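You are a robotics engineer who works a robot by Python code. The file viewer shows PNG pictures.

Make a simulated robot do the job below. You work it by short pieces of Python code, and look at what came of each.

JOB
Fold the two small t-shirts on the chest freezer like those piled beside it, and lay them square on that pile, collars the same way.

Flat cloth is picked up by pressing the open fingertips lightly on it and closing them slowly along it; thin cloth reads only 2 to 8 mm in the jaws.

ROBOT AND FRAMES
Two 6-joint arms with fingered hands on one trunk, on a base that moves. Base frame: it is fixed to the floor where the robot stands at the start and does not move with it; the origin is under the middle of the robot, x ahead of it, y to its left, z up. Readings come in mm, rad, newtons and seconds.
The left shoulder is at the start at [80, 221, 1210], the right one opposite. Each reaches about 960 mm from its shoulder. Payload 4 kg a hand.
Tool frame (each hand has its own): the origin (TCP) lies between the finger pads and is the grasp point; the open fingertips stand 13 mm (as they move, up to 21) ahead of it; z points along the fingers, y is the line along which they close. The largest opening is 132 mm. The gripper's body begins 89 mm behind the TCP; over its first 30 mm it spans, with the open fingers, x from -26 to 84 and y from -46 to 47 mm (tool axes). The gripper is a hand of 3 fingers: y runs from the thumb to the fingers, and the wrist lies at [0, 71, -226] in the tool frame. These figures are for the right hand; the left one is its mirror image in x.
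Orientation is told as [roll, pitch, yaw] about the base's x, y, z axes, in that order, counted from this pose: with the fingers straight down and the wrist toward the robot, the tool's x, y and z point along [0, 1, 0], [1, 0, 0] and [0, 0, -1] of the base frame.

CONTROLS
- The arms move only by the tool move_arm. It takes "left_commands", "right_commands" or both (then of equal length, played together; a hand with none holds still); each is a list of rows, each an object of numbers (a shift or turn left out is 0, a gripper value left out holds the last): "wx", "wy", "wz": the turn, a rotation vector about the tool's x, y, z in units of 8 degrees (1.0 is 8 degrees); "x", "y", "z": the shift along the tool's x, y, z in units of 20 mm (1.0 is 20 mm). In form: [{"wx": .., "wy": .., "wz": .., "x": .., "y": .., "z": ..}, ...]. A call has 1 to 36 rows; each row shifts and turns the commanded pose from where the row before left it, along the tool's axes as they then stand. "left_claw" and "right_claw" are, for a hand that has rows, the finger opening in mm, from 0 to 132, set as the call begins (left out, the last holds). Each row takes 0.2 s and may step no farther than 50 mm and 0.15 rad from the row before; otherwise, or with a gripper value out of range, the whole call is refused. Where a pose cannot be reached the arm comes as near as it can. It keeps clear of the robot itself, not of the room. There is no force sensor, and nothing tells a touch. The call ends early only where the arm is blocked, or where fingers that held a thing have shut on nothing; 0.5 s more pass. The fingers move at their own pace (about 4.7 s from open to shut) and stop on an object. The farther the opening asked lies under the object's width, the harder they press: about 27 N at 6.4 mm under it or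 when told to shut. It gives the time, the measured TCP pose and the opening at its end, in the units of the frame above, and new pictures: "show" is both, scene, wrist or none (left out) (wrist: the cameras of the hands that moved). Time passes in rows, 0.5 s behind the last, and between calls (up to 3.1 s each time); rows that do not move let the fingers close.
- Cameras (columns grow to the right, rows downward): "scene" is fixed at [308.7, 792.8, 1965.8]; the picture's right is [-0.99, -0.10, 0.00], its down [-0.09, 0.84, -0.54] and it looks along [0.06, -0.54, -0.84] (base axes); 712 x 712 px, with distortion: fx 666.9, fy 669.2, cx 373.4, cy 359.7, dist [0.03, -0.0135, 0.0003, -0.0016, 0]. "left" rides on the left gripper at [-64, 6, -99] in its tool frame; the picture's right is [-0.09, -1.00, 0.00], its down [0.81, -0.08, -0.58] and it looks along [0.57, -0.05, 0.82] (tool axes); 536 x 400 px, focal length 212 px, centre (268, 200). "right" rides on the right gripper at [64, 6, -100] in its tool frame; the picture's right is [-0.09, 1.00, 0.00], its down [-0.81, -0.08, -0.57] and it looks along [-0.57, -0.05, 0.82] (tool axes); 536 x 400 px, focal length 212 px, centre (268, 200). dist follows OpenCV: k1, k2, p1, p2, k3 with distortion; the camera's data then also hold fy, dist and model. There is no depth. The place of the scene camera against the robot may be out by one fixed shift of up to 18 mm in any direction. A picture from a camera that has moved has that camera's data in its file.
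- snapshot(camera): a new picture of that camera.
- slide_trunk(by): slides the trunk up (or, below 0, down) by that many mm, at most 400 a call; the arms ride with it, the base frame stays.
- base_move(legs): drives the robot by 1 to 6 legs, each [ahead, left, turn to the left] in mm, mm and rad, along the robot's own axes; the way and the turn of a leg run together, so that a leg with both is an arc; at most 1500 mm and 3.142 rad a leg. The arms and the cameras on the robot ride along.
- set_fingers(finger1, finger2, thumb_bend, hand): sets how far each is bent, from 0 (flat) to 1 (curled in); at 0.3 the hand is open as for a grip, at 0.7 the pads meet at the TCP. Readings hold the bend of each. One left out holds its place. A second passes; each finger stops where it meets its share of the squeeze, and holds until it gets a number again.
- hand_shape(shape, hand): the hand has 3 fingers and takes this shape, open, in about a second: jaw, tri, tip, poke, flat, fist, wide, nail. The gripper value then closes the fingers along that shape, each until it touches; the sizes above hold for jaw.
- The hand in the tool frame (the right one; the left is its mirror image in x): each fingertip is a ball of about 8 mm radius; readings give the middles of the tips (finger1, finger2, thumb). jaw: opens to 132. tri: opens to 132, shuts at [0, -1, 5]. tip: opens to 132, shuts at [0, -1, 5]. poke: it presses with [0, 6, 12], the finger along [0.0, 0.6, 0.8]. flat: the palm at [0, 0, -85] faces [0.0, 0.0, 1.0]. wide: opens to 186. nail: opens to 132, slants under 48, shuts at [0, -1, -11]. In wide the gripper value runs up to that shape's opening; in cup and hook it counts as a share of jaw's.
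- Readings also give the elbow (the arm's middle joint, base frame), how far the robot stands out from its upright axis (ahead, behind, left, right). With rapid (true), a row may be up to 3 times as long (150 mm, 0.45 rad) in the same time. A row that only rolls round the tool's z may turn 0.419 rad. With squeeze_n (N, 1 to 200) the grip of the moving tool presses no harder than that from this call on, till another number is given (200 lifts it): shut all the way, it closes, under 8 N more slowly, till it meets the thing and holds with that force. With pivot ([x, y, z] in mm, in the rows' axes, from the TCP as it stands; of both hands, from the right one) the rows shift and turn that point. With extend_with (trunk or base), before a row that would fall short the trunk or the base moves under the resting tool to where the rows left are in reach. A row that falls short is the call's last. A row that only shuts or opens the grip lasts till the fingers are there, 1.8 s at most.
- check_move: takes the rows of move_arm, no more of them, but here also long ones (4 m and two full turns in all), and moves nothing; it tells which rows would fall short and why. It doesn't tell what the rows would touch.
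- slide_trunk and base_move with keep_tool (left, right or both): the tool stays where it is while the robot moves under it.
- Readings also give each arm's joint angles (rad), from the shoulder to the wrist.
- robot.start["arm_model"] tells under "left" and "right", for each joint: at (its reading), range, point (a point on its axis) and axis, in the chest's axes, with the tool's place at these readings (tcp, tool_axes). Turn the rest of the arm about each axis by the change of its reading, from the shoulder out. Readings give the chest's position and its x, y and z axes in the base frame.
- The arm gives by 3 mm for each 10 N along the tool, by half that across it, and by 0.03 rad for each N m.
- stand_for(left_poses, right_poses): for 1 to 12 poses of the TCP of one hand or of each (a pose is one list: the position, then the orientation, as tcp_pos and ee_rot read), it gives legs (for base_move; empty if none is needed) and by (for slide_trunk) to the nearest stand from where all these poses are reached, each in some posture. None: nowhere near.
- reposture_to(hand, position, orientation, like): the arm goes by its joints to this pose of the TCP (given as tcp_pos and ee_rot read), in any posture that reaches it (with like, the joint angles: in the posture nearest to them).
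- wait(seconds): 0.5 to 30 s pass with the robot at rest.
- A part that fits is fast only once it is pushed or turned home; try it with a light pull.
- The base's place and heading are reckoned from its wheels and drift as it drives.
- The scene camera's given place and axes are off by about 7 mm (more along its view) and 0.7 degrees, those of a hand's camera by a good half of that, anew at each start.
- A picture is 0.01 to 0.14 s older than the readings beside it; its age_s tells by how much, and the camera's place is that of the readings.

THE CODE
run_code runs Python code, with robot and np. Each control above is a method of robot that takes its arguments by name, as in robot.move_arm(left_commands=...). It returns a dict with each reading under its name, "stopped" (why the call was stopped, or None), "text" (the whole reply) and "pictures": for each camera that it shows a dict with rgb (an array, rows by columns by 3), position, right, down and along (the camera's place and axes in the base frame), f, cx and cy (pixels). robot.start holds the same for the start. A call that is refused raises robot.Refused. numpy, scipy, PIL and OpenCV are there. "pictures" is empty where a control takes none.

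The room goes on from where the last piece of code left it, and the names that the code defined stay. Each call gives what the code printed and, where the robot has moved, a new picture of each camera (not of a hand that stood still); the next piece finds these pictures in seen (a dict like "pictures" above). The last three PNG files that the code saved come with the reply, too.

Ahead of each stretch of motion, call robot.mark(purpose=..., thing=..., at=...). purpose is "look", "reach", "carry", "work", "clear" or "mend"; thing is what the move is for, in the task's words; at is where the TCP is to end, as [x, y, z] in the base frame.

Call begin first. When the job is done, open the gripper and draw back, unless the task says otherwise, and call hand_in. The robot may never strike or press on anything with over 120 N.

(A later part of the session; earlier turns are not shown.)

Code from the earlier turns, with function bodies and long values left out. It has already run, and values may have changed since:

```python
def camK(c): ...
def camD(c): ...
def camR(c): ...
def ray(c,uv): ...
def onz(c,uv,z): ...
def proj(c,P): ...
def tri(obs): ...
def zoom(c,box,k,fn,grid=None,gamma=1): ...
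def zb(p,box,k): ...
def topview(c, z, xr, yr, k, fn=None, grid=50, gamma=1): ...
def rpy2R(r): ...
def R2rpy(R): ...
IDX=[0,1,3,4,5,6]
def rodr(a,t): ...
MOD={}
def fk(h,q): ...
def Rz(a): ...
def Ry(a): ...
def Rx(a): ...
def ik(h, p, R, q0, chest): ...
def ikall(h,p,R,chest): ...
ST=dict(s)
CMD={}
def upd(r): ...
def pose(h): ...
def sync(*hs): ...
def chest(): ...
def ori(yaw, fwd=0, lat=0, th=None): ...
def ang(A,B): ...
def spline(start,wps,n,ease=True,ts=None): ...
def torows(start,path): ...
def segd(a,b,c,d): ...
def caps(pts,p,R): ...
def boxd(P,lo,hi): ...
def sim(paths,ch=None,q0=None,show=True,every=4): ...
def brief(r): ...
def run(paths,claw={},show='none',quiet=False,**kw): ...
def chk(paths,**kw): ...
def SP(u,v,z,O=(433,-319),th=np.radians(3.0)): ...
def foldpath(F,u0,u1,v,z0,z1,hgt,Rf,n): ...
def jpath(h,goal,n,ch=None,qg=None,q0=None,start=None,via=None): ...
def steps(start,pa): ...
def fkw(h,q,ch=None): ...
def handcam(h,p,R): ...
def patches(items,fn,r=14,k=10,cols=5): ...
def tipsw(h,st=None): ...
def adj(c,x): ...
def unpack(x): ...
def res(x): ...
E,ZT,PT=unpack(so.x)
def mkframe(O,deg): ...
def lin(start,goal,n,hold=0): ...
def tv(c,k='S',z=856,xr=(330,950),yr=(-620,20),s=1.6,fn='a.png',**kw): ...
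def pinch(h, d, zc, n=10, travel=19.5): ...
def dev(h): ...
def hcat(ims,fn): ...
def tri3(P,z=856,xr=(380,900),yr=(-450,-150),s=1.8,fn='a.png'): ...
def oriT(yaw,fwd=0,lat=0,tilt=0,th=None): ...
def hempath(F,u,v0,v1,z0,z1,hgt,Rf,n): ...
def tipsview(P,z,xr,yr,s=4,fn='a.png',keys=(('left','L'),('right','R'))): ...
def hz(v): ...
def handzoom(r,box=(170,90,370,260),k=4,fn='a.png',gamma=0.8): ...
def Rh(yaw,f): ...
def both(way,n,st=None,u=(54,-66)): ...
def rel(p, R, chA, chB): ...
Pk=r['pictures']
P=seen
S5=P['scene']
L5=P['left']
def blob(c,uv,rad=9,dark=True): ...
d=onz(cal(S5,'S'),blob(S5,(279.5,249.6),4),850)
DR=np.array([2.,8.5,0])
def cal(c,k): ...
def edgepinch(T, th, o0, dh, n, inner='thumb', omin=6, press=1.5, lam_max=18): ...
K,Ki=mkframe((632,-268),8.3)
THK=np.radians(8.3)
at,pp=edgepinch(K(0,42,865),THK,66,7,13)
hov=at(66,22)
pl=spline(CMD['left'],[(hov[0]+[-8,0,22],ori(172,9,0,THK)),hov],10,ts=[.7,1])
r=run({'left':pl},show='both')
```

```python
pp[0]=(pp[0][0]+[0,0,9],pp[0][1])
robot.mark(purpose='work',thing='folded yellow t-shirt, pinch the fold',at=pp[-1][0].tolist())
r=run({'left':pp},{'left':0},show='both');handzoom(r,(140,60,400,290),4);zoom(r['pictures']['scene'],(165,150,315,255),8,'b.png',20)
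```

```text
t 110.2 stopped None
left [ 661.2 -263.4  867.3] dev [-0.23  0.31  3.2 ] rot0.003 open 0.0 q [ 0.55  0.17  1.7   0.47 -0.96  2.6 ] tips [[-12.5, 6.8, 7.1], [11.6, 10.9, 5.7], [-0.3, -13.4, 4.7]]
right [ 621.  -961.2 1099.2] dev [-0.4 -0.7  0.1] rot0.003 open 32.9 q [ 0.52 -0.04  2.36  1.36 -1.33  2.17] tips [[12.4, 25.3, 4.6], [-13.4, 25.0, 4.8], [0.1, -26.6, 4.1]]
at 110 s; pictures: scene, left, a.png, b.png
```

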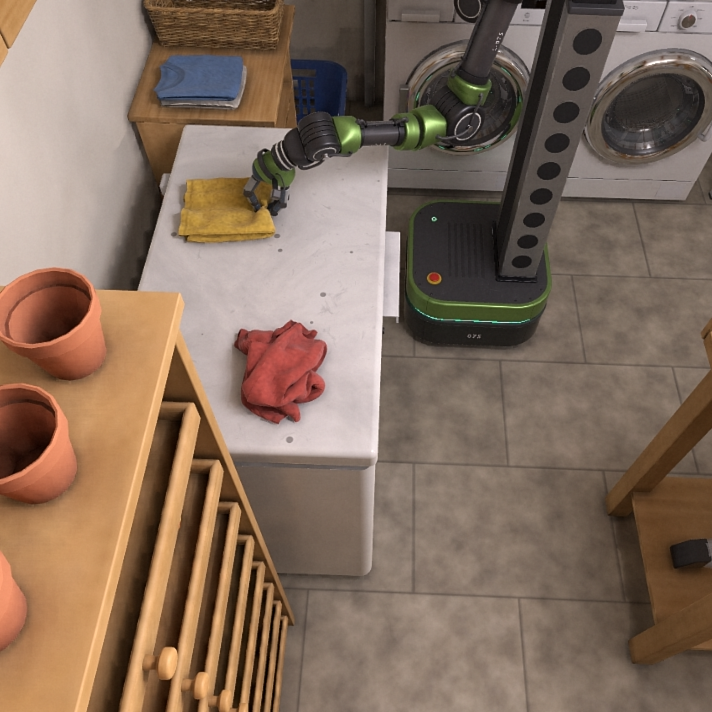

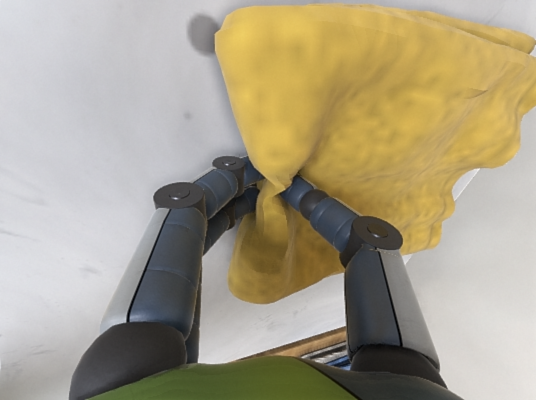

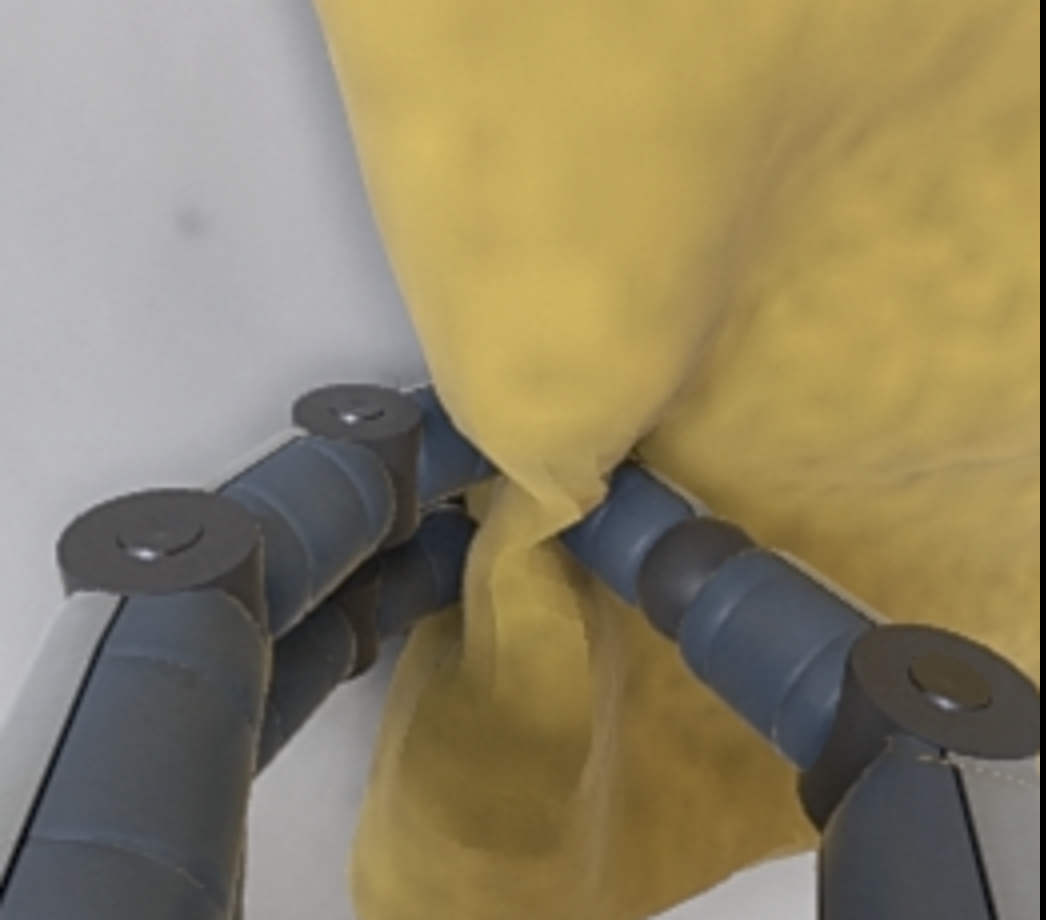

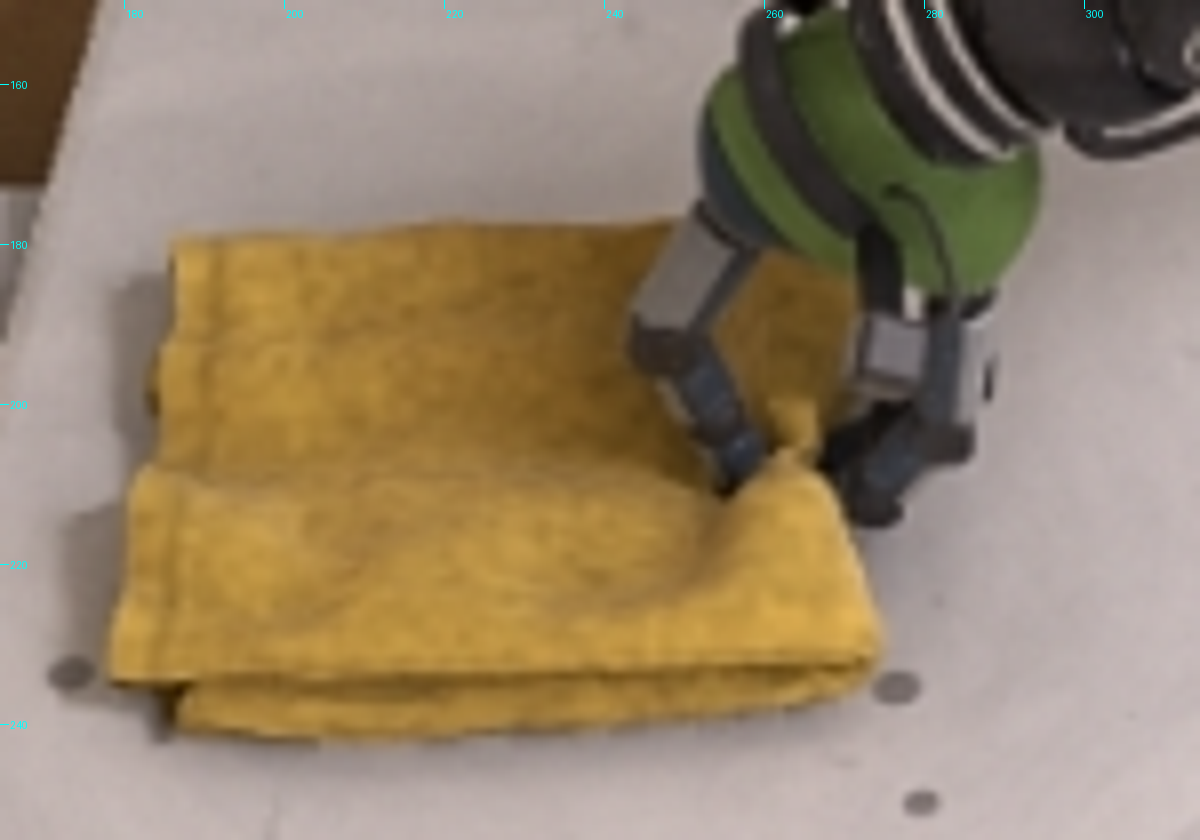

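```python
pl=spline(CMD['left'],[(K(36,0,905)*0+K(0,36,905),ori(180,26,0,THK)),(K(0,75,990),ori(180,28,0,THK)),(K(0,130,1055),ori(178,20,0,THK)),(K(-5,150,1105),ori(170,12,0,THK))],18)
sim({'left':pl},every=4)
robot.mark(purpose='carry',thing='folded yellow t-shirt',at=[830,-712,905])
r=run({'left':pl},show='both');zoom(r['pictures']['scene'],(130,70,310,255),6,'b.png',20)
```

```text
0 | l [ 662 -264  873] q[ 0.55  0.17  1.7   0.49 -0.94  2.59] e0 dq0.02 freezer78  self342 
 4 | l [ 673 -262  924] q[ 0.56  0.16  1.81  0.55 -0.93  2.59] e0 dq0.03 freezer125  self342 
 8 | l [ 708 -257  993] q[ 0.53  0.29  1.83  0.48 -1.03  2.7 ] e0 dq0.04 freezer124  self342 
12 | l [ 758 -249 1051] q[ 0.47  0.55  1.67  0.38 -1.23  2.78] e0 dq0.06 freezer145  self342 
16 | l [ 779 -251 1097] q[ 0.45  0.74  1.52  0.39 -1.41  2.73] e0 dq0.04 freezer193  self342 
17 | l [ 781 -251 1105] q[ 0.45  0.77  1.5   0.39 -1.44  2.72] e0 dq0.03 freezer201  self342 
t 114.4 stopped None
left [ 781.6 -251.5 1105.1] dev [ 0.45 -0.21  0.1 ] rot0.002 open 0.0 q [ 0.45  0.77  1.52  0.39 -1.45  2.72] tips [[-11.4, 5.0, 5.2], [12.2, 7.4, 5.4], [-0.5, -9.1, 3.3]]
right [ 621.3 -960.5 1099.1] dev [-0.1  0.   0. ] rot0.003 open 32.9 q [ 0.52 -0.04  2.36  1.36 -1.34  2.17] tips [[12.4, 25.3, 4.6], [-13.4, 25.0, 4.8], [0.1, -26.6, 4.1]]
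at 114 s; pictures: scene, left, b.png
```

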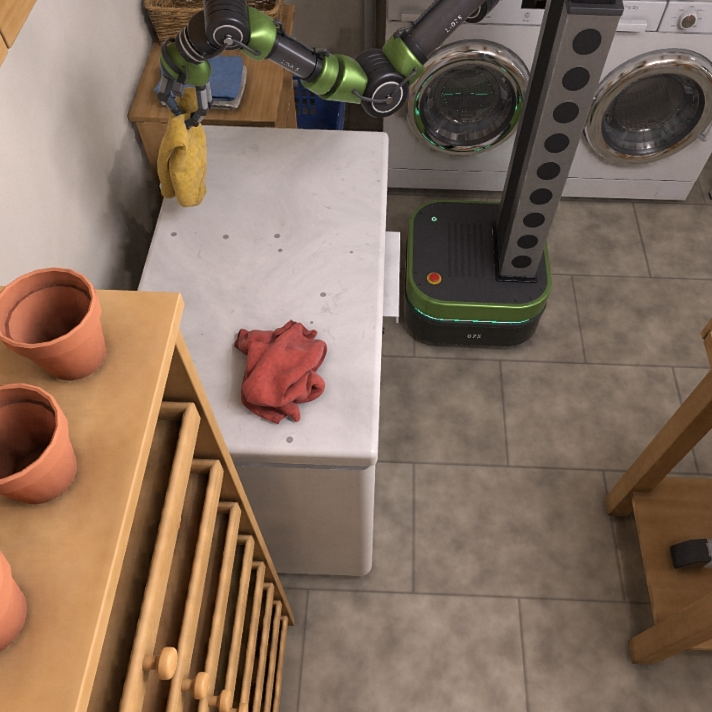

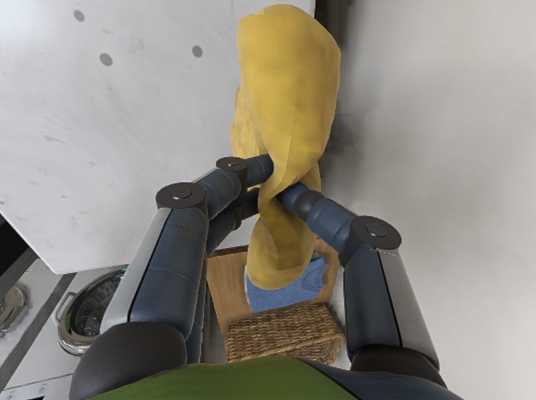

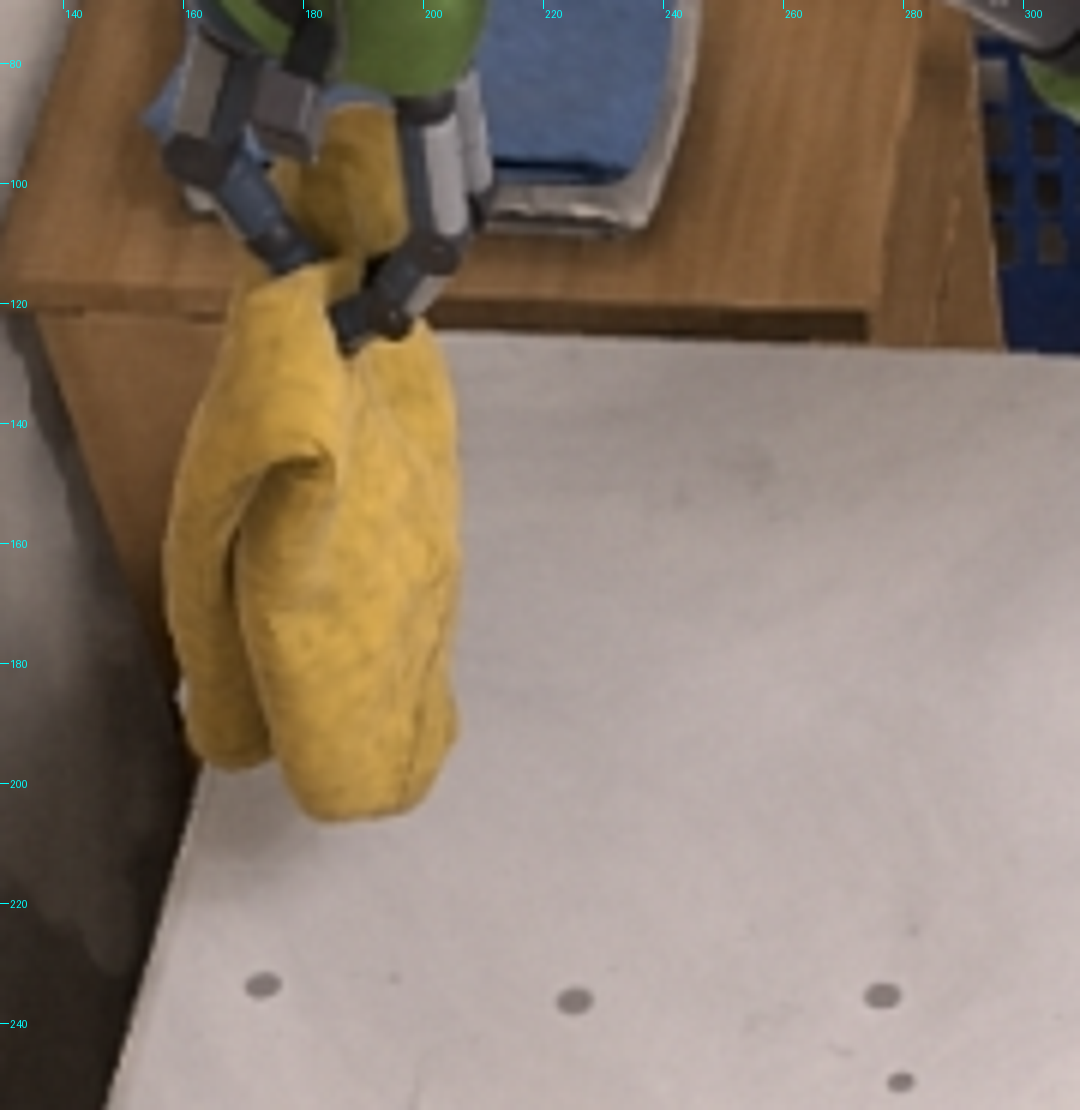

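```python
THP=np.radians(6);Q,Qi=mkframe((806,-709),6)
pl=spline(CMD['left'],[((790,-380,1112),ori(128,16,0,THP)),((830,-520,1115),ori(80,28,0,THP)),((905,-640,1115),ori(32,44,0,THP)),(Q(0,185,1108),ori(0,56,0,THP))],32)
sim({'left':pl},every=4);print(steps(CMD['left'],pl));chk({'left':pl})
```

```text
0 | l [ 781 -260 1106] q[ 0.44  0.76  1.52  0.42 -1.46  2.68] e0 dq0.04 freezer198  self342 
 4 | l [ 783 -307 1109] q[ 0.39  0.74  1.58  0.54 -1.54  2.49] e0 dq0.05 freezer191  self342 
 8 | l [ 789 -371 1112] q[ 0.32  0.73  1.6   0.68 -1.67  2.25] e0 dq0.07 freezer190  self342 
12 | l [ 804 -448 1114] q[ 0.19  0.73  1.61  0.74 -1.78  1.93] e0 dq0.09 freezer189  self342 
16 | l [ 833 -527 1115] q[ 0.05  0.78  1.52  0.72 -1.89  1.55] e0 dq0.10 freezer203  self342 
20 | l [ 870 -598 1115] q[-0.1   0.85  1.39  0.5  -1.93  1.13] e0 dq0.11 freezer223  self340 
24 | l [ 914 -648 1115] q[-0.21  0.94  1.17  0.26 -1.88  0.73] e0 dq0.09 wall217  self311 
28 | l [ 961 -677 1111] q[-0.28  1.06  0.89  0.02 -1.71  0.46] e0 dq0.08 wall180  self284 
31 | l [ 990 -690 1108] q[-0.3   1.17  0.64 -0.09 -1.55  0.34] e0 dq0.09 wall156  self277 
(np.float64(21.194016710452956), 0.12492540502930549)
every row is in reach
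left fingertips at the last pose, as now bent (base frame): [[997.0, -701.0, 1109.0], [996.0, -677.0, 1111.0], [987.0, -690.0, 1099.0]]
at 115 s; pictures: scene
```

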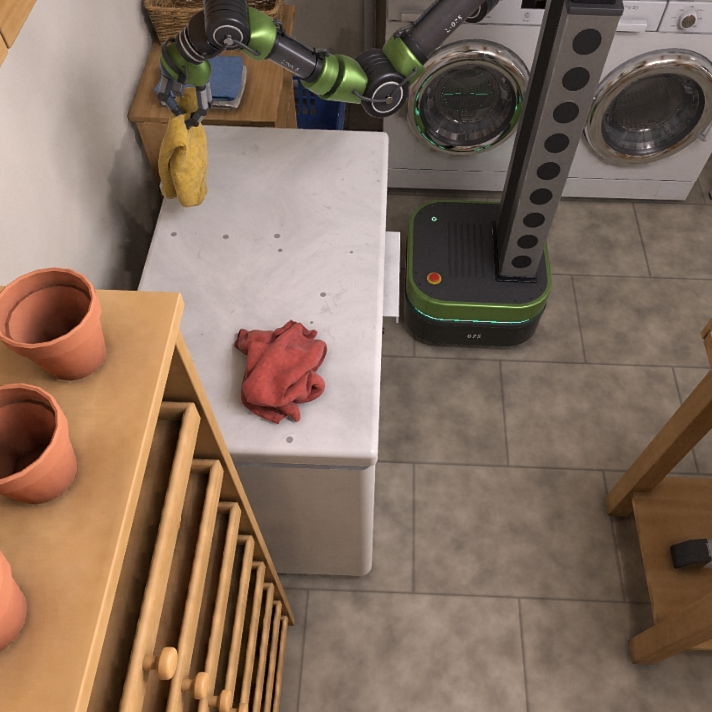

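```python
r=run({'left':pl},show='both');R6=robot.snapshot(camera='right')['pictures']['right']
zoom(r['pictures']['scene'],(90,0,290,140),7,'b.png',20);zoom(R6,(60,0,320,200),5,'c.png',20)
```

```text
t 123.1 stopped None
left [ 989.1 -690.2 1108.4] dev [-0.89 -0.54  0.4 ] rot0.004 open 0.0 q [-0.31  1.15  0.69 -0.1  -1.57  0.34] tips [[-11.4, 5.0, 5.2], [12.4, 6.0, 4.3], [-0.5, -9.1, 3.3]]
right [ 621.4 -962.  1098.8] dev [ 0.  -1.5 -0.3] rot0.003 open 32.9 q [ 0.52 -0.04  2.36  1.37 -1.34  2.17] tips [[12.4, 25.3, 4.6], [-13.4, 25.0, 4.8], [0.1, -26.6, 4.1]]
at 123 s; pictures: scene, left, b.png, c.png
```

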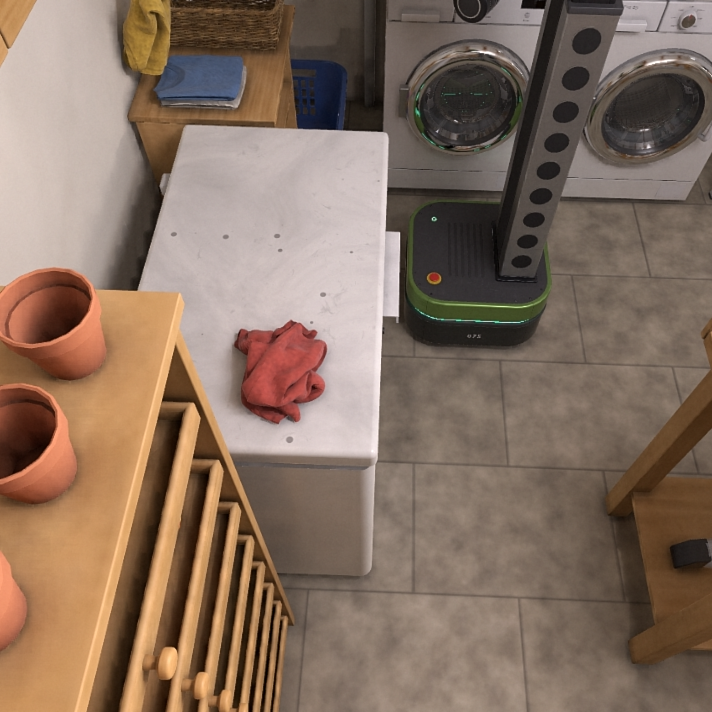

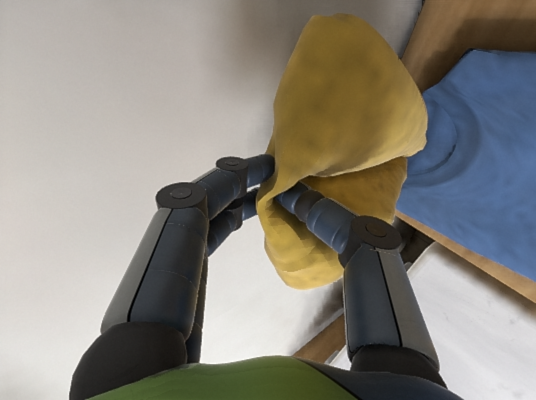

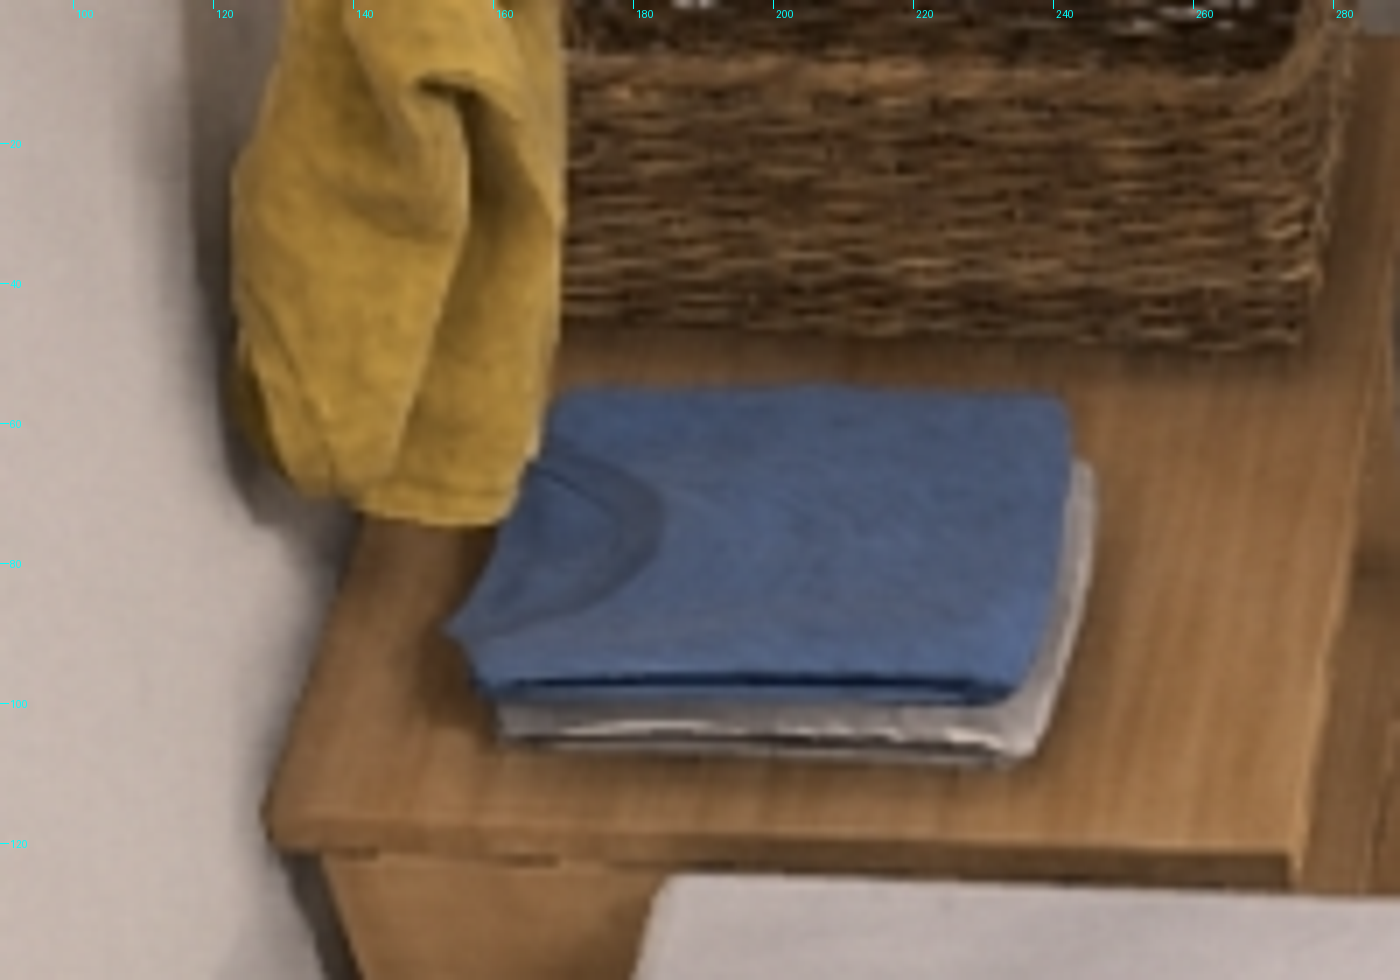

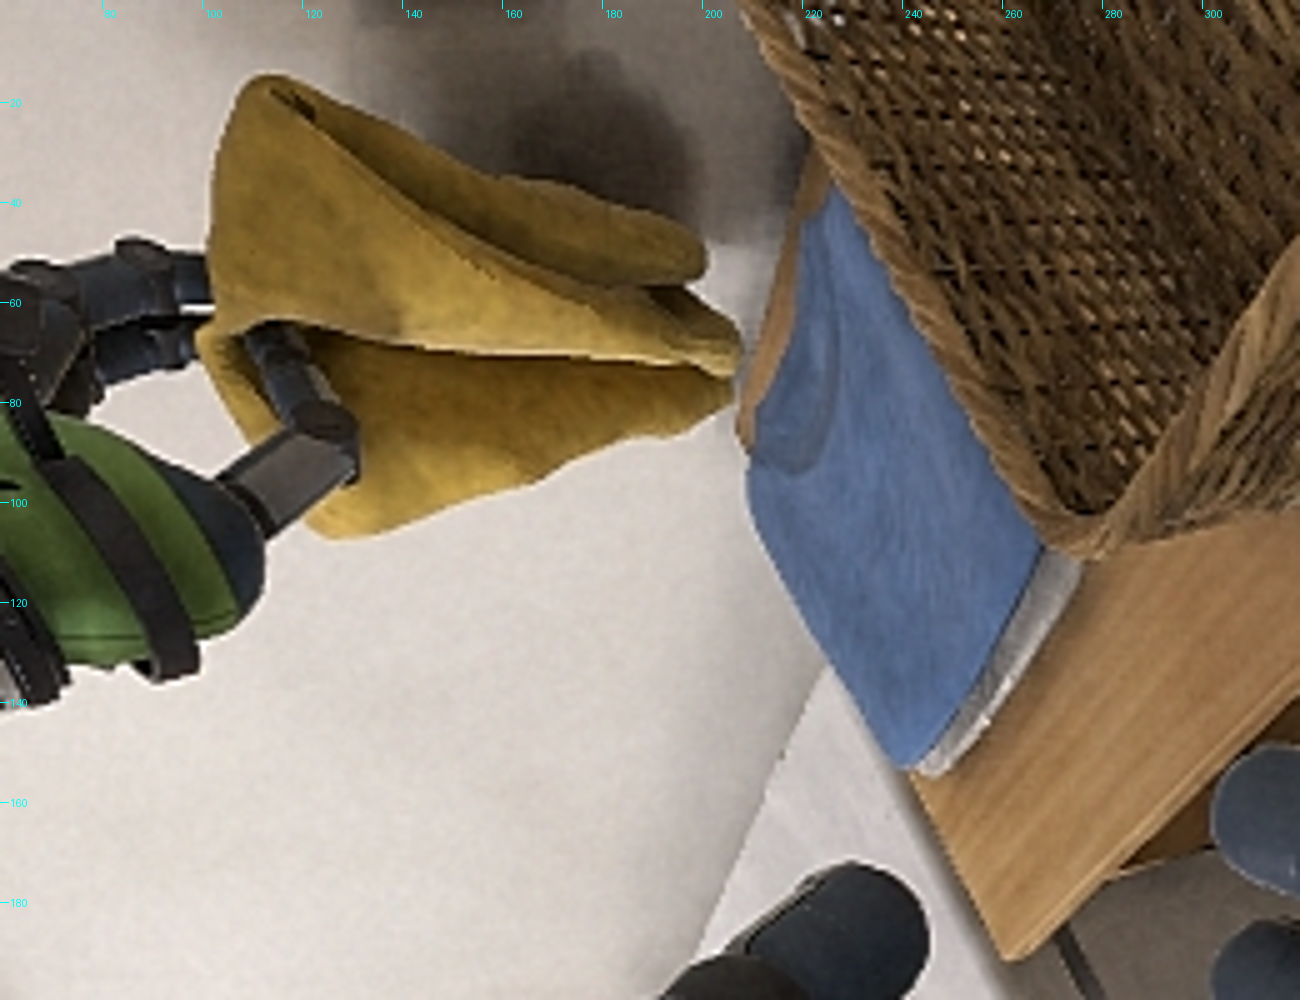

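```python
P=r['pictures'];S6=P['scene'];L6=P['left']
cs=cal(S6,'S');cr=cal(R6,'R');cl=cal(L6,'L')
def epi(c1,uv,c2,zs=(880,900,920,940,960)): return [(z,proj(c2,onz(c1,uv,z))[0].round().tolist(),onz(c1,uv,z).round().tolist()) for z in zs]
for n,uv in[('hem a',(161.5,73.5)),('hem b',(143,73.5)),('col',(133,69)),('topL',(150,11))]:
    print(n);[print('  ',a,b[1]) for a,b in zip(epi(cs,uv,cr,(890,905,920,935) if n!='topL' else(1050,1070,1090)),epi(cs,uv,cl,(890,905,920,935) if n!='topL' else(1050,1070,1090)))]
for n,uv in[('r1',(207,68)),('r2',(206,79)),('r3',(200,52)),('topR',(112,16))]:
    print(n);[print('  ',a,b[1]) for a,b in zip(epi(cr,uv,cs,(890,905,920,935) if n!='topR' else(1050,1070,1090)),epi(cr,uv,cl,(890,905,920,935) if n!='topR' else(1050,1070,1090)))]
zoom(L6,(230,0,480,300),4,'a.png',20,0.7)
```

```text
hem a
   (890, [214.0, 68.0], [1007.0, -681.0, 890.0]) [413.0, 143.0]
   (905, [207.0, 78.0], [997.0, -660.0, 905.0]) [404.0, 165.0]
   (920, [201.0, 88.0], [987.0, -639.0, 920.0]) [396.0, 186.0]
   (935, [195.0, 97.0], [977.0, -619.0, 935.0]) [387.0, 208.0]
hem b
   (890, [206.0, 55.0], [1053.0, -674.0, 890.0]) [376.0, 132.0]
   (905, [200.0, 65.0], [1043.0, -654.0, 905.0]) [369.0, 151.0]
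   (920, [194.0, 74.0], [1033.0, -633.0, 920.0]) [362.0, 171.0]
   (935, [188.0, 84.0], [1022.0, -613.0, 935.0]) [355.0, 190.0]
col
   (890, [202.0, 39.0], [1084.0, -689.0, 890.0]) [362.0, 112.0]
   (905, [196.0, 49.0], [1073.0, -668.0, 905.0]) [356.0, 131.0]
   (920, [190.0, 60.0], [1063.0, -648.0, 920.0]) [349.0, 150.0]
   (935, [185.0, 70.0], [1052.0, -627.0, 935.0]) [342.0, 170.0]
topL
   (1050, [142.0, 63.0], [994.0, -690.0, 1050.0]) [331.0, 166.0]
   (1070, [134.0, 82.0], [979.0, -657.0, 1070.0]) [313.0, 219.0]
   (1090, [126.0, 100.0], [964.0, -625.0, 1090.0]) [295.0, 270.0]
r1
   (890, [149.0, 79.0], [1033.0, -655.0, 890.0]) [383.0, 152.0]
   (905, [158.0, 69.0], [1010.0, -677.0, 905.0]) [402.0, 147.0]
   (920, [168.0, 59.0], [987.0, -698.0, 920.0]) [427.0, 139.0]
   (935, [177.0, 50.0], [964.0, -719.0, 935.0]) [462.0, 129.0]
r2
   (890, [150.0, 85.0], [1023.0, -630.0, 890.0]) [380.0, 172.0]
   (905, [159.0, 75.0], [1001.0, -653.0, 905.0]) [398.0, 168.0]
   (920, [169.0, 65.0], [978.0, -675.0, 920.0]) [422.0, 163.0]
   (935, [178.0, 55.0], [956.0, -698.0, 935.0]) [455.0, 156.0]
r3
   (890, [131.0, 77.0], [1080.0, -657.0, 890.0]) [355.0, 136.0]
   (905, [141.0, 67.0], [1055.0, -678.0, 905.0]) [370.0, 130.0]
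   (920, [152.0, 58.0], [1030.0, -700.0, 920.0]) [390.0, 122.0]
   (935, [162.0, 48.0], [1004.0, -721.0, 935.0]) [417.0, 111.0]
topR
   (1050, [56.0, 21.0], [1199.0, -622.0, 1050.0]) [218.0, 137.0]
   (1070, [104.0, -2.0], [1101.0, -693.0, 1070.0]) [239.0, 112.0]
   (1090, [150.0, -23.0], [1003.0, -764.0, 1090.0]) [312.0, 27.0]
at 123 s; pictures: a.png
```

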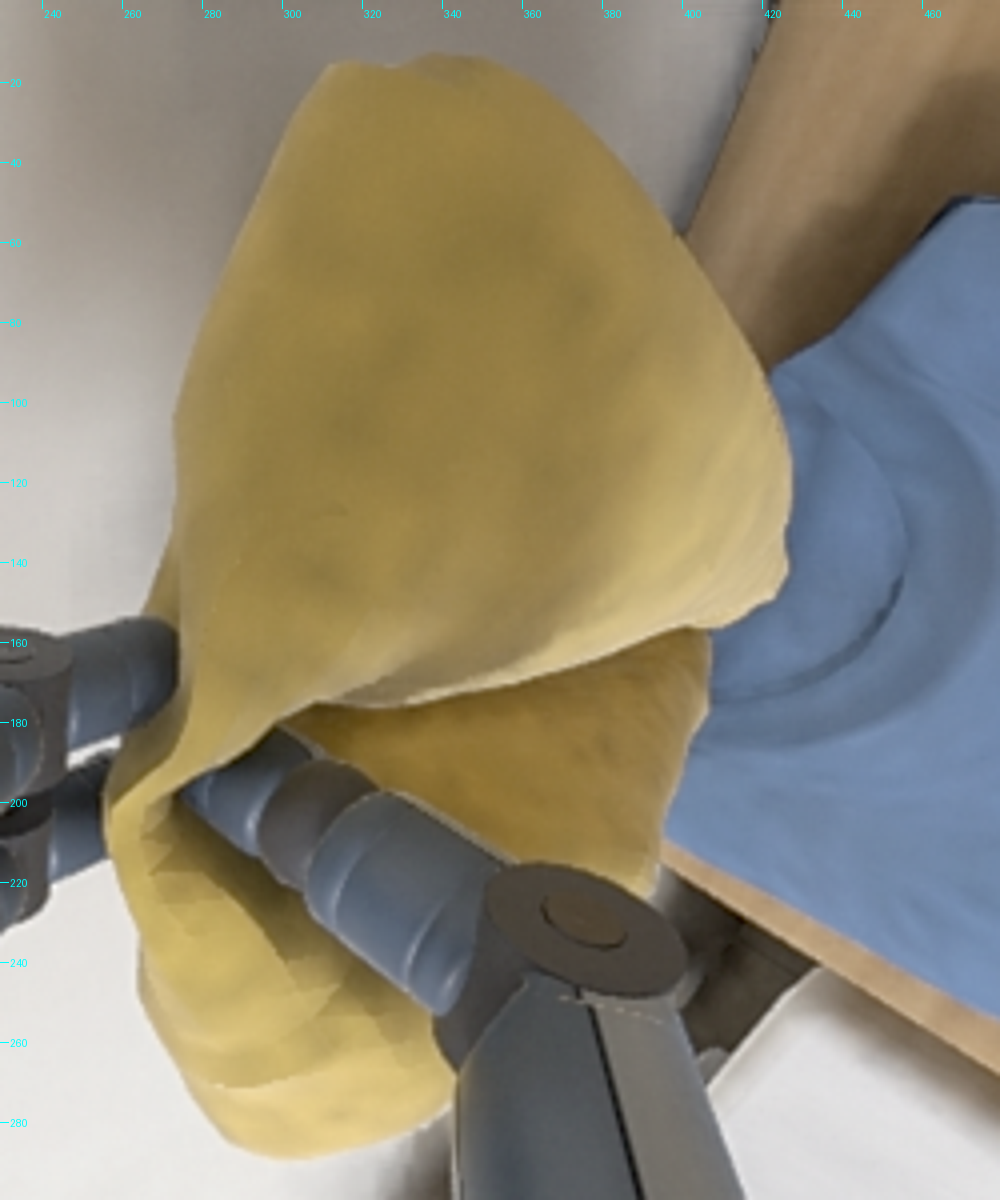

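```python
M,Mi=mkframe((560,-420),3.5)
pl=spline(CMD['left'],[((915,-560,1112),ori(0,48)),(M(0,280,1095),ori(0,42))],14)
pl2=spline(pl[-1],[(M(0,255,1035),ori(0,42)),(M(0,195,965),ori(0,42)),(M(0,120,905),ori(0,42)),(M(0,60,880),ori(0,42)),(M(0,0,877),ori(0,42))],22)
sim({'left':pl+pl2},every=4);print(steps(CMD['left'],pl+pl2))
```

```text
0 | l [ 983 -678 1109] q[-0.29  1.12  0.74 -0.08 -1.61  0.32] e0 dq0.05 wall162  self282 
 4 | l [ 937 -600 1112] q[-0.17  0.97  1.1  -0.04 -1.89  0.18] e0 dq0.08 wall198  self320 
 6 | l [ 909 -549 1112] q[-0.09  0.91  1.24 -0.01 -2.01  0.09] e2 dq0.06 wall219  self340 !!
 7 | l [ 896 -523 1111] q[-0.05  0.86  1.3  -0.01 -2.01  0.05] e13 dq0.06 freezer228  self342 !!
 8 | l [ 883 -497 1109] q[-0.01  0.82  1.36 -0.   -2.01  0.01] e21 dq0.06 freezer216  self342 !!
 9 | l [ 871 -473 1106] q[ 0.04  0.79  1.4   0.   -2.01 -0.03] e27 dq0.05 freezer206  self342 !!
10 | l [ 861 -451 1103] q[ 0.07  0.76  1.44  0.01 -2.01 -0.07] e32 dq0.04 freezer198  self342 !!
11 | l [ 852 -431 1100] q[ 0.11  0.74  1.46  0.01 -2.01 -0.1 ] e36 dq0.03 freezer192  self342 !!
12 | l [ 845 -415 1097] q[ 0.14  0.73  1.47  0.01 -2.01 -0.13] e38 dq0.03 freezer189  self342 !!
13 | l [ 839 -403 1095] q[ 0.16  0.72  1.48  0.02 -2.01 -0.15] e40 dq0.02 freezer186  self342 !!
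14 | l [ 837 -403 1086] q[ 0.16  0.71  1.48  0.01 -2.01 -0.15] e37 dq0.02 freezer182  self342 !!
15 | l [ 833 -403 1075] q[ 0.16  0.69  1.49  0.01 -2.01 -0.15] e34 dq0.02 freezer177  self342 !!
16 | l [ 828 -404 1062] q[ 0.16  0.66  1.5   0.01 -2.01 -0.16] e31 dq0.02 freezer171  self342 !!
17 | l [ 822 -404 1048] q[ 0.16  0.64  1.52  0.01 -2.01 -0.16] e28 dq0.03 freezer164  self342 !!
18 | l [ 814 -404 1034] q[ 0.17  0.61  1.54  0.01 -2.01 -0.16] e25 dq0.03 freezer156  self342 !!
19 | l [ 804 -405 1019] q[ 0.17  0.57  1.56  0.01 -2.01 -0.16] e22 dq0.04 freezer147  self342 !!
20 | l [ 792 -406 1004] q[ 0.17  0.53  1.59  0.01 -2.01 -0.16] e19 dq0.04 freezer138  self342 !!
21 | l [ 778 -407  989] q[ 0.18  0.48  1.63  0.01 -2.01 -0.17] e16 dq0.05 freezer129  self342 !!
22 | l [ 763 -408  973] q[ 0.18  0.43  1.67  0.01 -2.01 -0.17] e14 dq0.05 freezer122  self342 !!
23 | l [ 748 -409  958] q[ 0.19  0.38  1.7   0.01 -2.01 -0.18] e11 dq0.05 freezer117  self342 !!
24 | l [ 731 -410  943] q[ 0.19  0.34  1.74  0.01 -2.01 -0.18] e8 dq0.05 freezer115  self342 !!
25 | l [ 714 -411  929] q[ 0.2   0.29  1.77  0.01 -2.01 -0.19] e4 dq0.05 freezer112  self342 !!
26 | l [ 697 -412  915] q[ 0.21  0.24  1.8   0.01 -2.01 -0.2 ] e2 dq0.05 freezer99  self342 !!
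28 | l [ 661 -414  895] q[ 0.22  0.14  1.88  0.01 -1.99 -0.21] e0 dq0.05 freezer78  self341 
32 | l [ 595 -418  878] q[ 0.26 -0.04  2.04  0.01 -1.97 -0.26] e0 dq0.04 freezer62  self322 
35 | l [ 560 -420  877] q[ 0.29 -0.13  2.13  0.01 -1.97 -0.28] e0 dq0.03 freezer61  self314 
(np.float64(29.572344411360625), 0.02809334364974811)
at 123 s; pictures: none, as the robot has not moved
```

```python
pl=spline(CMD['left'],[((915,-560,1112),ori(0,55)),(M(0,280,1095),ori(0,54))],13)
pl2=spline(pl[-1],[(M(0,255,1035),ori(0,52)),(M(0,195,965),ori(0,49)),(M(0,120,905),ori(0,46)),(M(0,60,881),ori(0,44)),(M(0,0,877),ori(0,43))],23)
sim({'left':pl+pl2},every=12)
robot.mark(purpose='mend',thing='folded yellow t-shirt, spread it face up on the freezer',at=pl2[-1][0].tolist())
r=run({'left':pl+pl2},show='both');zoom(r['pictures']['scene'],(190,110,350,220),8,'b.png',20)
```

```text
0 | l [ 982 -677 1109] q[-0.29  1.11  0.77 -0.09 -1.62  0.32] e0 dq0.08 wall163  self281 
 9 | l [ 863 -456 1104] q[ 0.07  0.71  1.55  0.02 -2.01 -0.05] e2 dq0.05 freezer183  self342 !!
10 | l [ 853 -434 1100] q[ 0.11  0.69  1.58  0.03 -2.01 -0.09] e4 dq0.04 freezer177  self342 !!
11 | l [ 845 -416 1097] q[ 0.14  0.67  1.6   0.04 -2.01 -0.12] e5 dq0.03 freezer173  self342 !!
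12 | l [ 839 -403 1095] q[ 0.17  0.66  1.61  0.05 -2.01 -0.14] e5 dq0.03 freezer170  self342 !!
13 | l [ 837 -403 1086] q[ 0.17  0.65  1.61  0.04 -2.01 -0.14] e4 dq0.01 freezer167  self342 !!
14 | l [ 833 -403 1076] q[ 0.17  0.63  1.61  0.04 -2.01 -0.14] e2 dq0.02 freezer163  self342 !!
24 | l [ 723 -410  936] q[ 0.2   0.27  1.8   0.03 -1.94 -0.19] e0 dq0.05 freezer112  self342 
35 | l [ 560 -420  877] q[ 0.3  -0.14  2.13  0.02 -1.95 -0.28] e0 dq0.02 freezer59  self313 
t 126.5 stopped None
left [ 864.  -455.8 1103. ] dev [304.  -35.8 226. ] rot0.199 open 0.0 q [ 0.07  0.71  1.56  0.02 -2.02 -0.04] tips [[-11.4, 5.0, 5.2], [12.4, 6.0, 4.3], [-0.5, -9.1, 3.3]]
right [ 621.4 -961.2 1099. ] dev [ 0.  -0.7 -0.1] rot0.002 open 32.9 q [ 0.52 -0.04  2.36  1.36 -1.34  2.17] tips [[12.4, 25.3, 4.6], [-13.4, 25.0, 4.8], [0.1, -26.6, 4.1]]
at 127 s; pictures: scene, left, b.png
```

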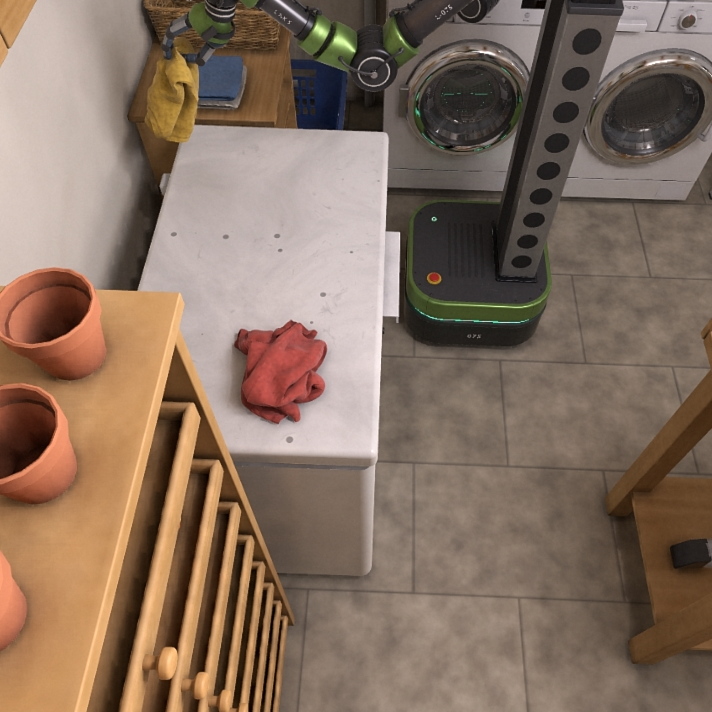

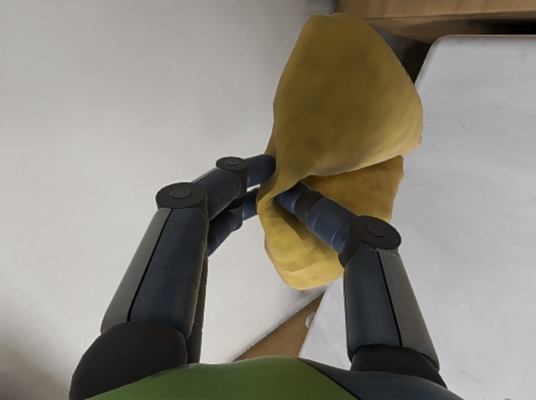

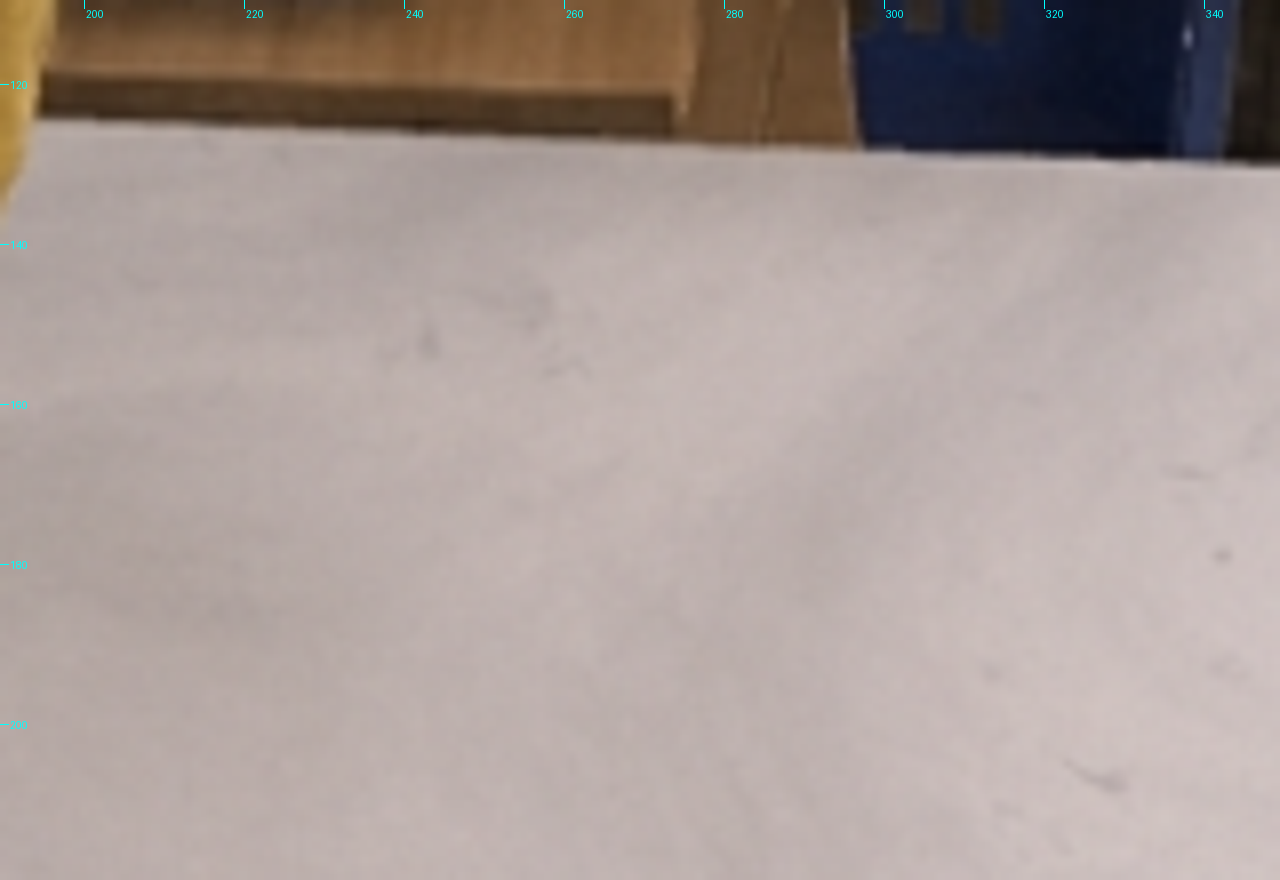

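```python
def safe(paths,margin=0.03,ch=None):
    ch=ch or chest();ok=True
    for h,pa in paths.items():
        q=np.array(ST[h+'_joint angles'],float);rg=MOD[h]['rg'][IDX]
        a,b=steps(CMD[h],pa)
        if a>49.5 or b>0.149: print(h,'step too long',a,b);ok=False
        for i,(p,R) in enumerate(pa):
            q,e,_=ik(h,p,R,q,ch);m=np.minimum(q[IDX]-rg[:,0],rg[:,1]-q[IDX])
            if e>0.5 or (m.min()<margin and i>1): print(h,'row',i,'e%.1f'%e,q[IDX]);ok=False;break
    return ok
def go(paths,claw={},show='both',force=False,**kw):
    if not force: assert safe(paths),'path not safe'
    r=run(paths,claw,show,**kw)
    for h in paths:
        if np.linalg.norm(dev(h))>12: print('!!! OFF',h,r['text'][:400]);sync(h)
    return r
sync()
pl=spline(CMD['left'],[(M(0,285,1078),ori(0,58)),(M(0,250,1030),ori(0,55)),(M(0,195,965),ori(0,51)),(M(0,120,905),ori(0,47)),(M(0,60,881),ori(0,45)),(M(0,0,877),ori(0,43))],26)
r=go({'left':pl});zoom(r['pictures']['scene'],(190,110,350,220),8,'b.png',20)
```

```text
t 132.4 stopped None
left [ 562.1 -417.7  875.6] dev [ 2.1  2.3 -1.4] rot0.013 open 0.0 q [ 0.3  -0.14  2.13  0.02 -1.93 -0.29] tips [[-11.4, 5.0, 5.2], [12.4, 6.0, 4.3], [-0.5, -9.1, 3.3]]
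right [ 621.3 -961.3 1099. ] dev [-0.1 -0.1  0. ] rot0.002 open 32.9 q [ 0.52 -0.04  2.36  1.36 -1.33  2.17] tips [[12.4, 25.3, 4.6], [-13.4, 25.0, 4.8], [0.1, -26.6, 4.1]]
at 132 s; pictures: scene, left, b.png
```

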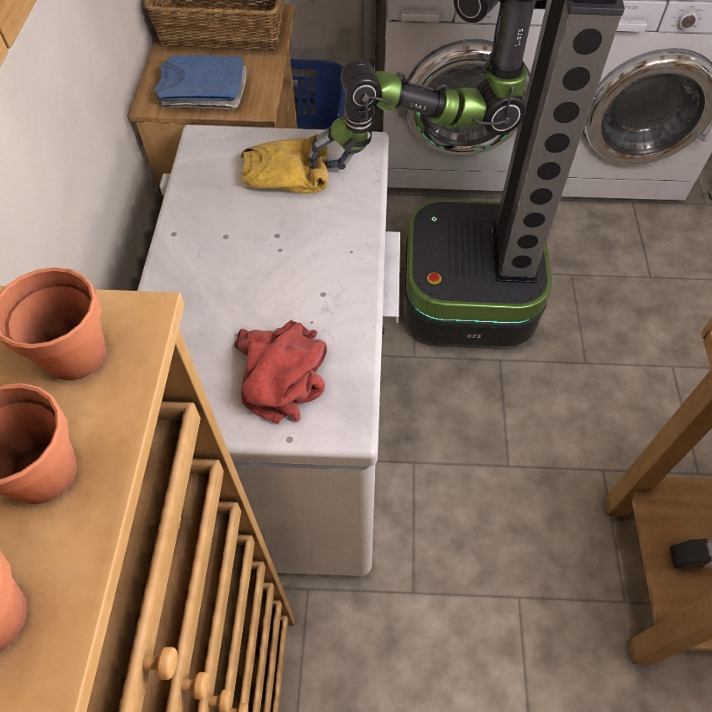

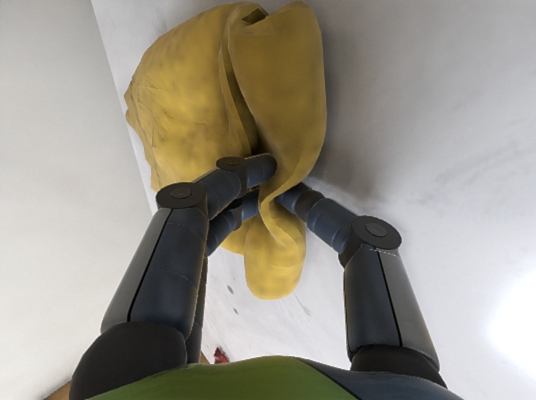

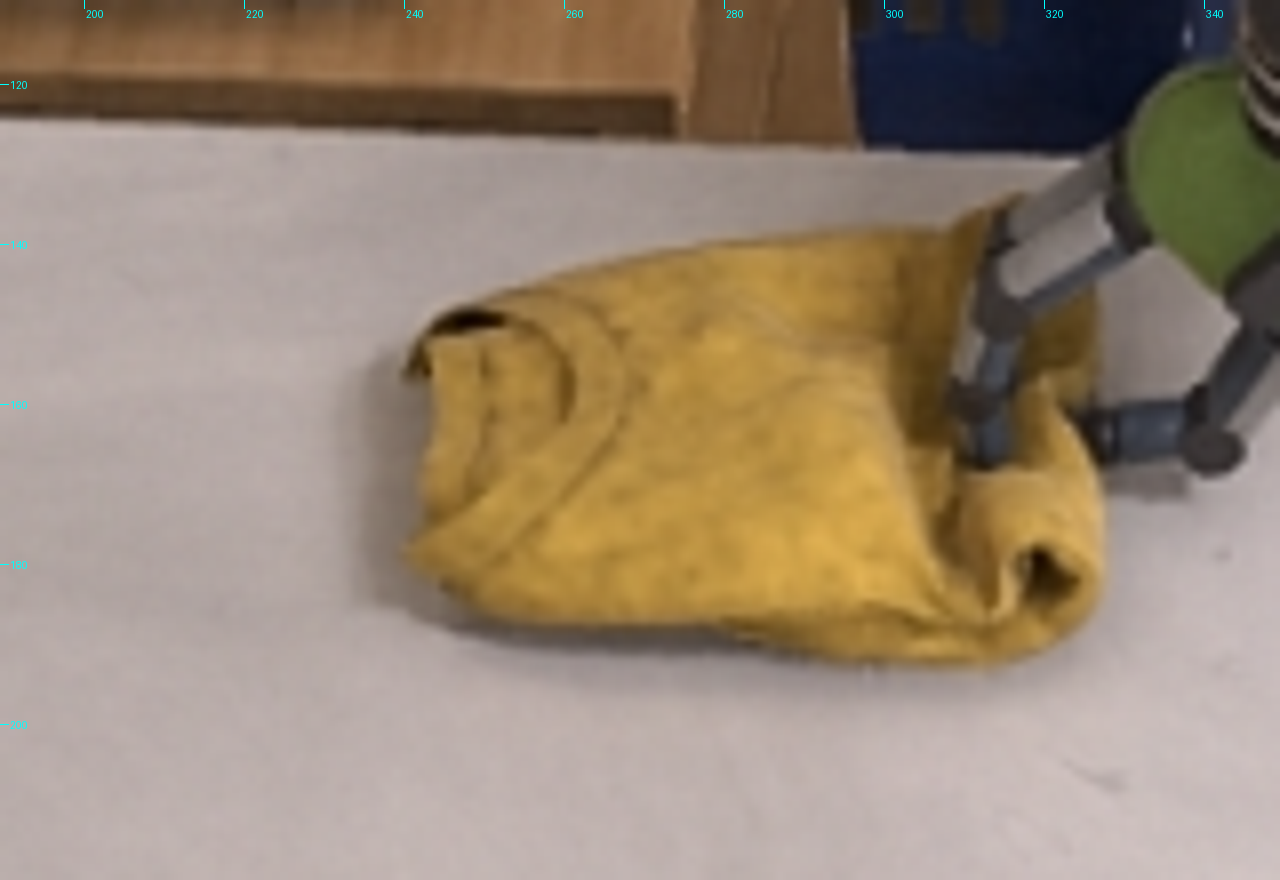

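```python
sync()
pl=spline(CMD['left'],[(M(0,-10,884),ori(0,43))],5)
pl+=spline(pl[-1],[(M(0,-55,886),ori(0,45)),(M(0,-85,930),ori(5,55))],8)
robot.mark(purpose='clear',thing='folded yellow t-shirt',at=pl[-1][0].tolist())
r=go({'left':pl},{'left':26});zoom(r['pictures']['scene'],(200,110,360,220),8,'b.png',20)
```

```text
t 135.3 stopped None
left [ 481.5 -425.3  909.9] dev [  6.34  -0.11 -20.1 ] rot0.072 open 25.5 q [ 0.45 -0.41  2.4   0.12 -1.82 -0.37] tips [[-12.3, 21.3, 4.7], [12.5, 21.2, 5.6], [0.1, -22.0, 3.1]]
right [ 621.2 -961.4 1099. ] dev [-0.1 -0.1  0. ] rot0.001 open 32.9 q [ 0.52 -0.04  2.36  1.36 -1.33  2.17] tips [[12.4, 25.3, 4.6], [-13.4, 25.0, 4.8], [0.1, -26.6, 4.1]]
!!! OFF left time: 135.3
left_tcp_pos: [481.5, -425.3, 909.9]
left_ee_rot: [-0.065, -0.895, 0.145]
left_opening: 25.5
left_shape: jaw
left_bend: [0.62, 0.62, 0.62]
left_fingertips: [[-12.3, 21.3, 4.7], [12.5, 21.2, 5.6], [0.1, -22.0, 3.1]]
left_joint angles: [0.447, -0.414, 0.0, 2.403, 0.119, -1.822, -0.367]
left_elbow: [61.0, -588.0, 1001.0]
left hand out of reach, approached as far as the arm can: row 12 (ro
at 135 s; pictures: scene, left, b.png
```

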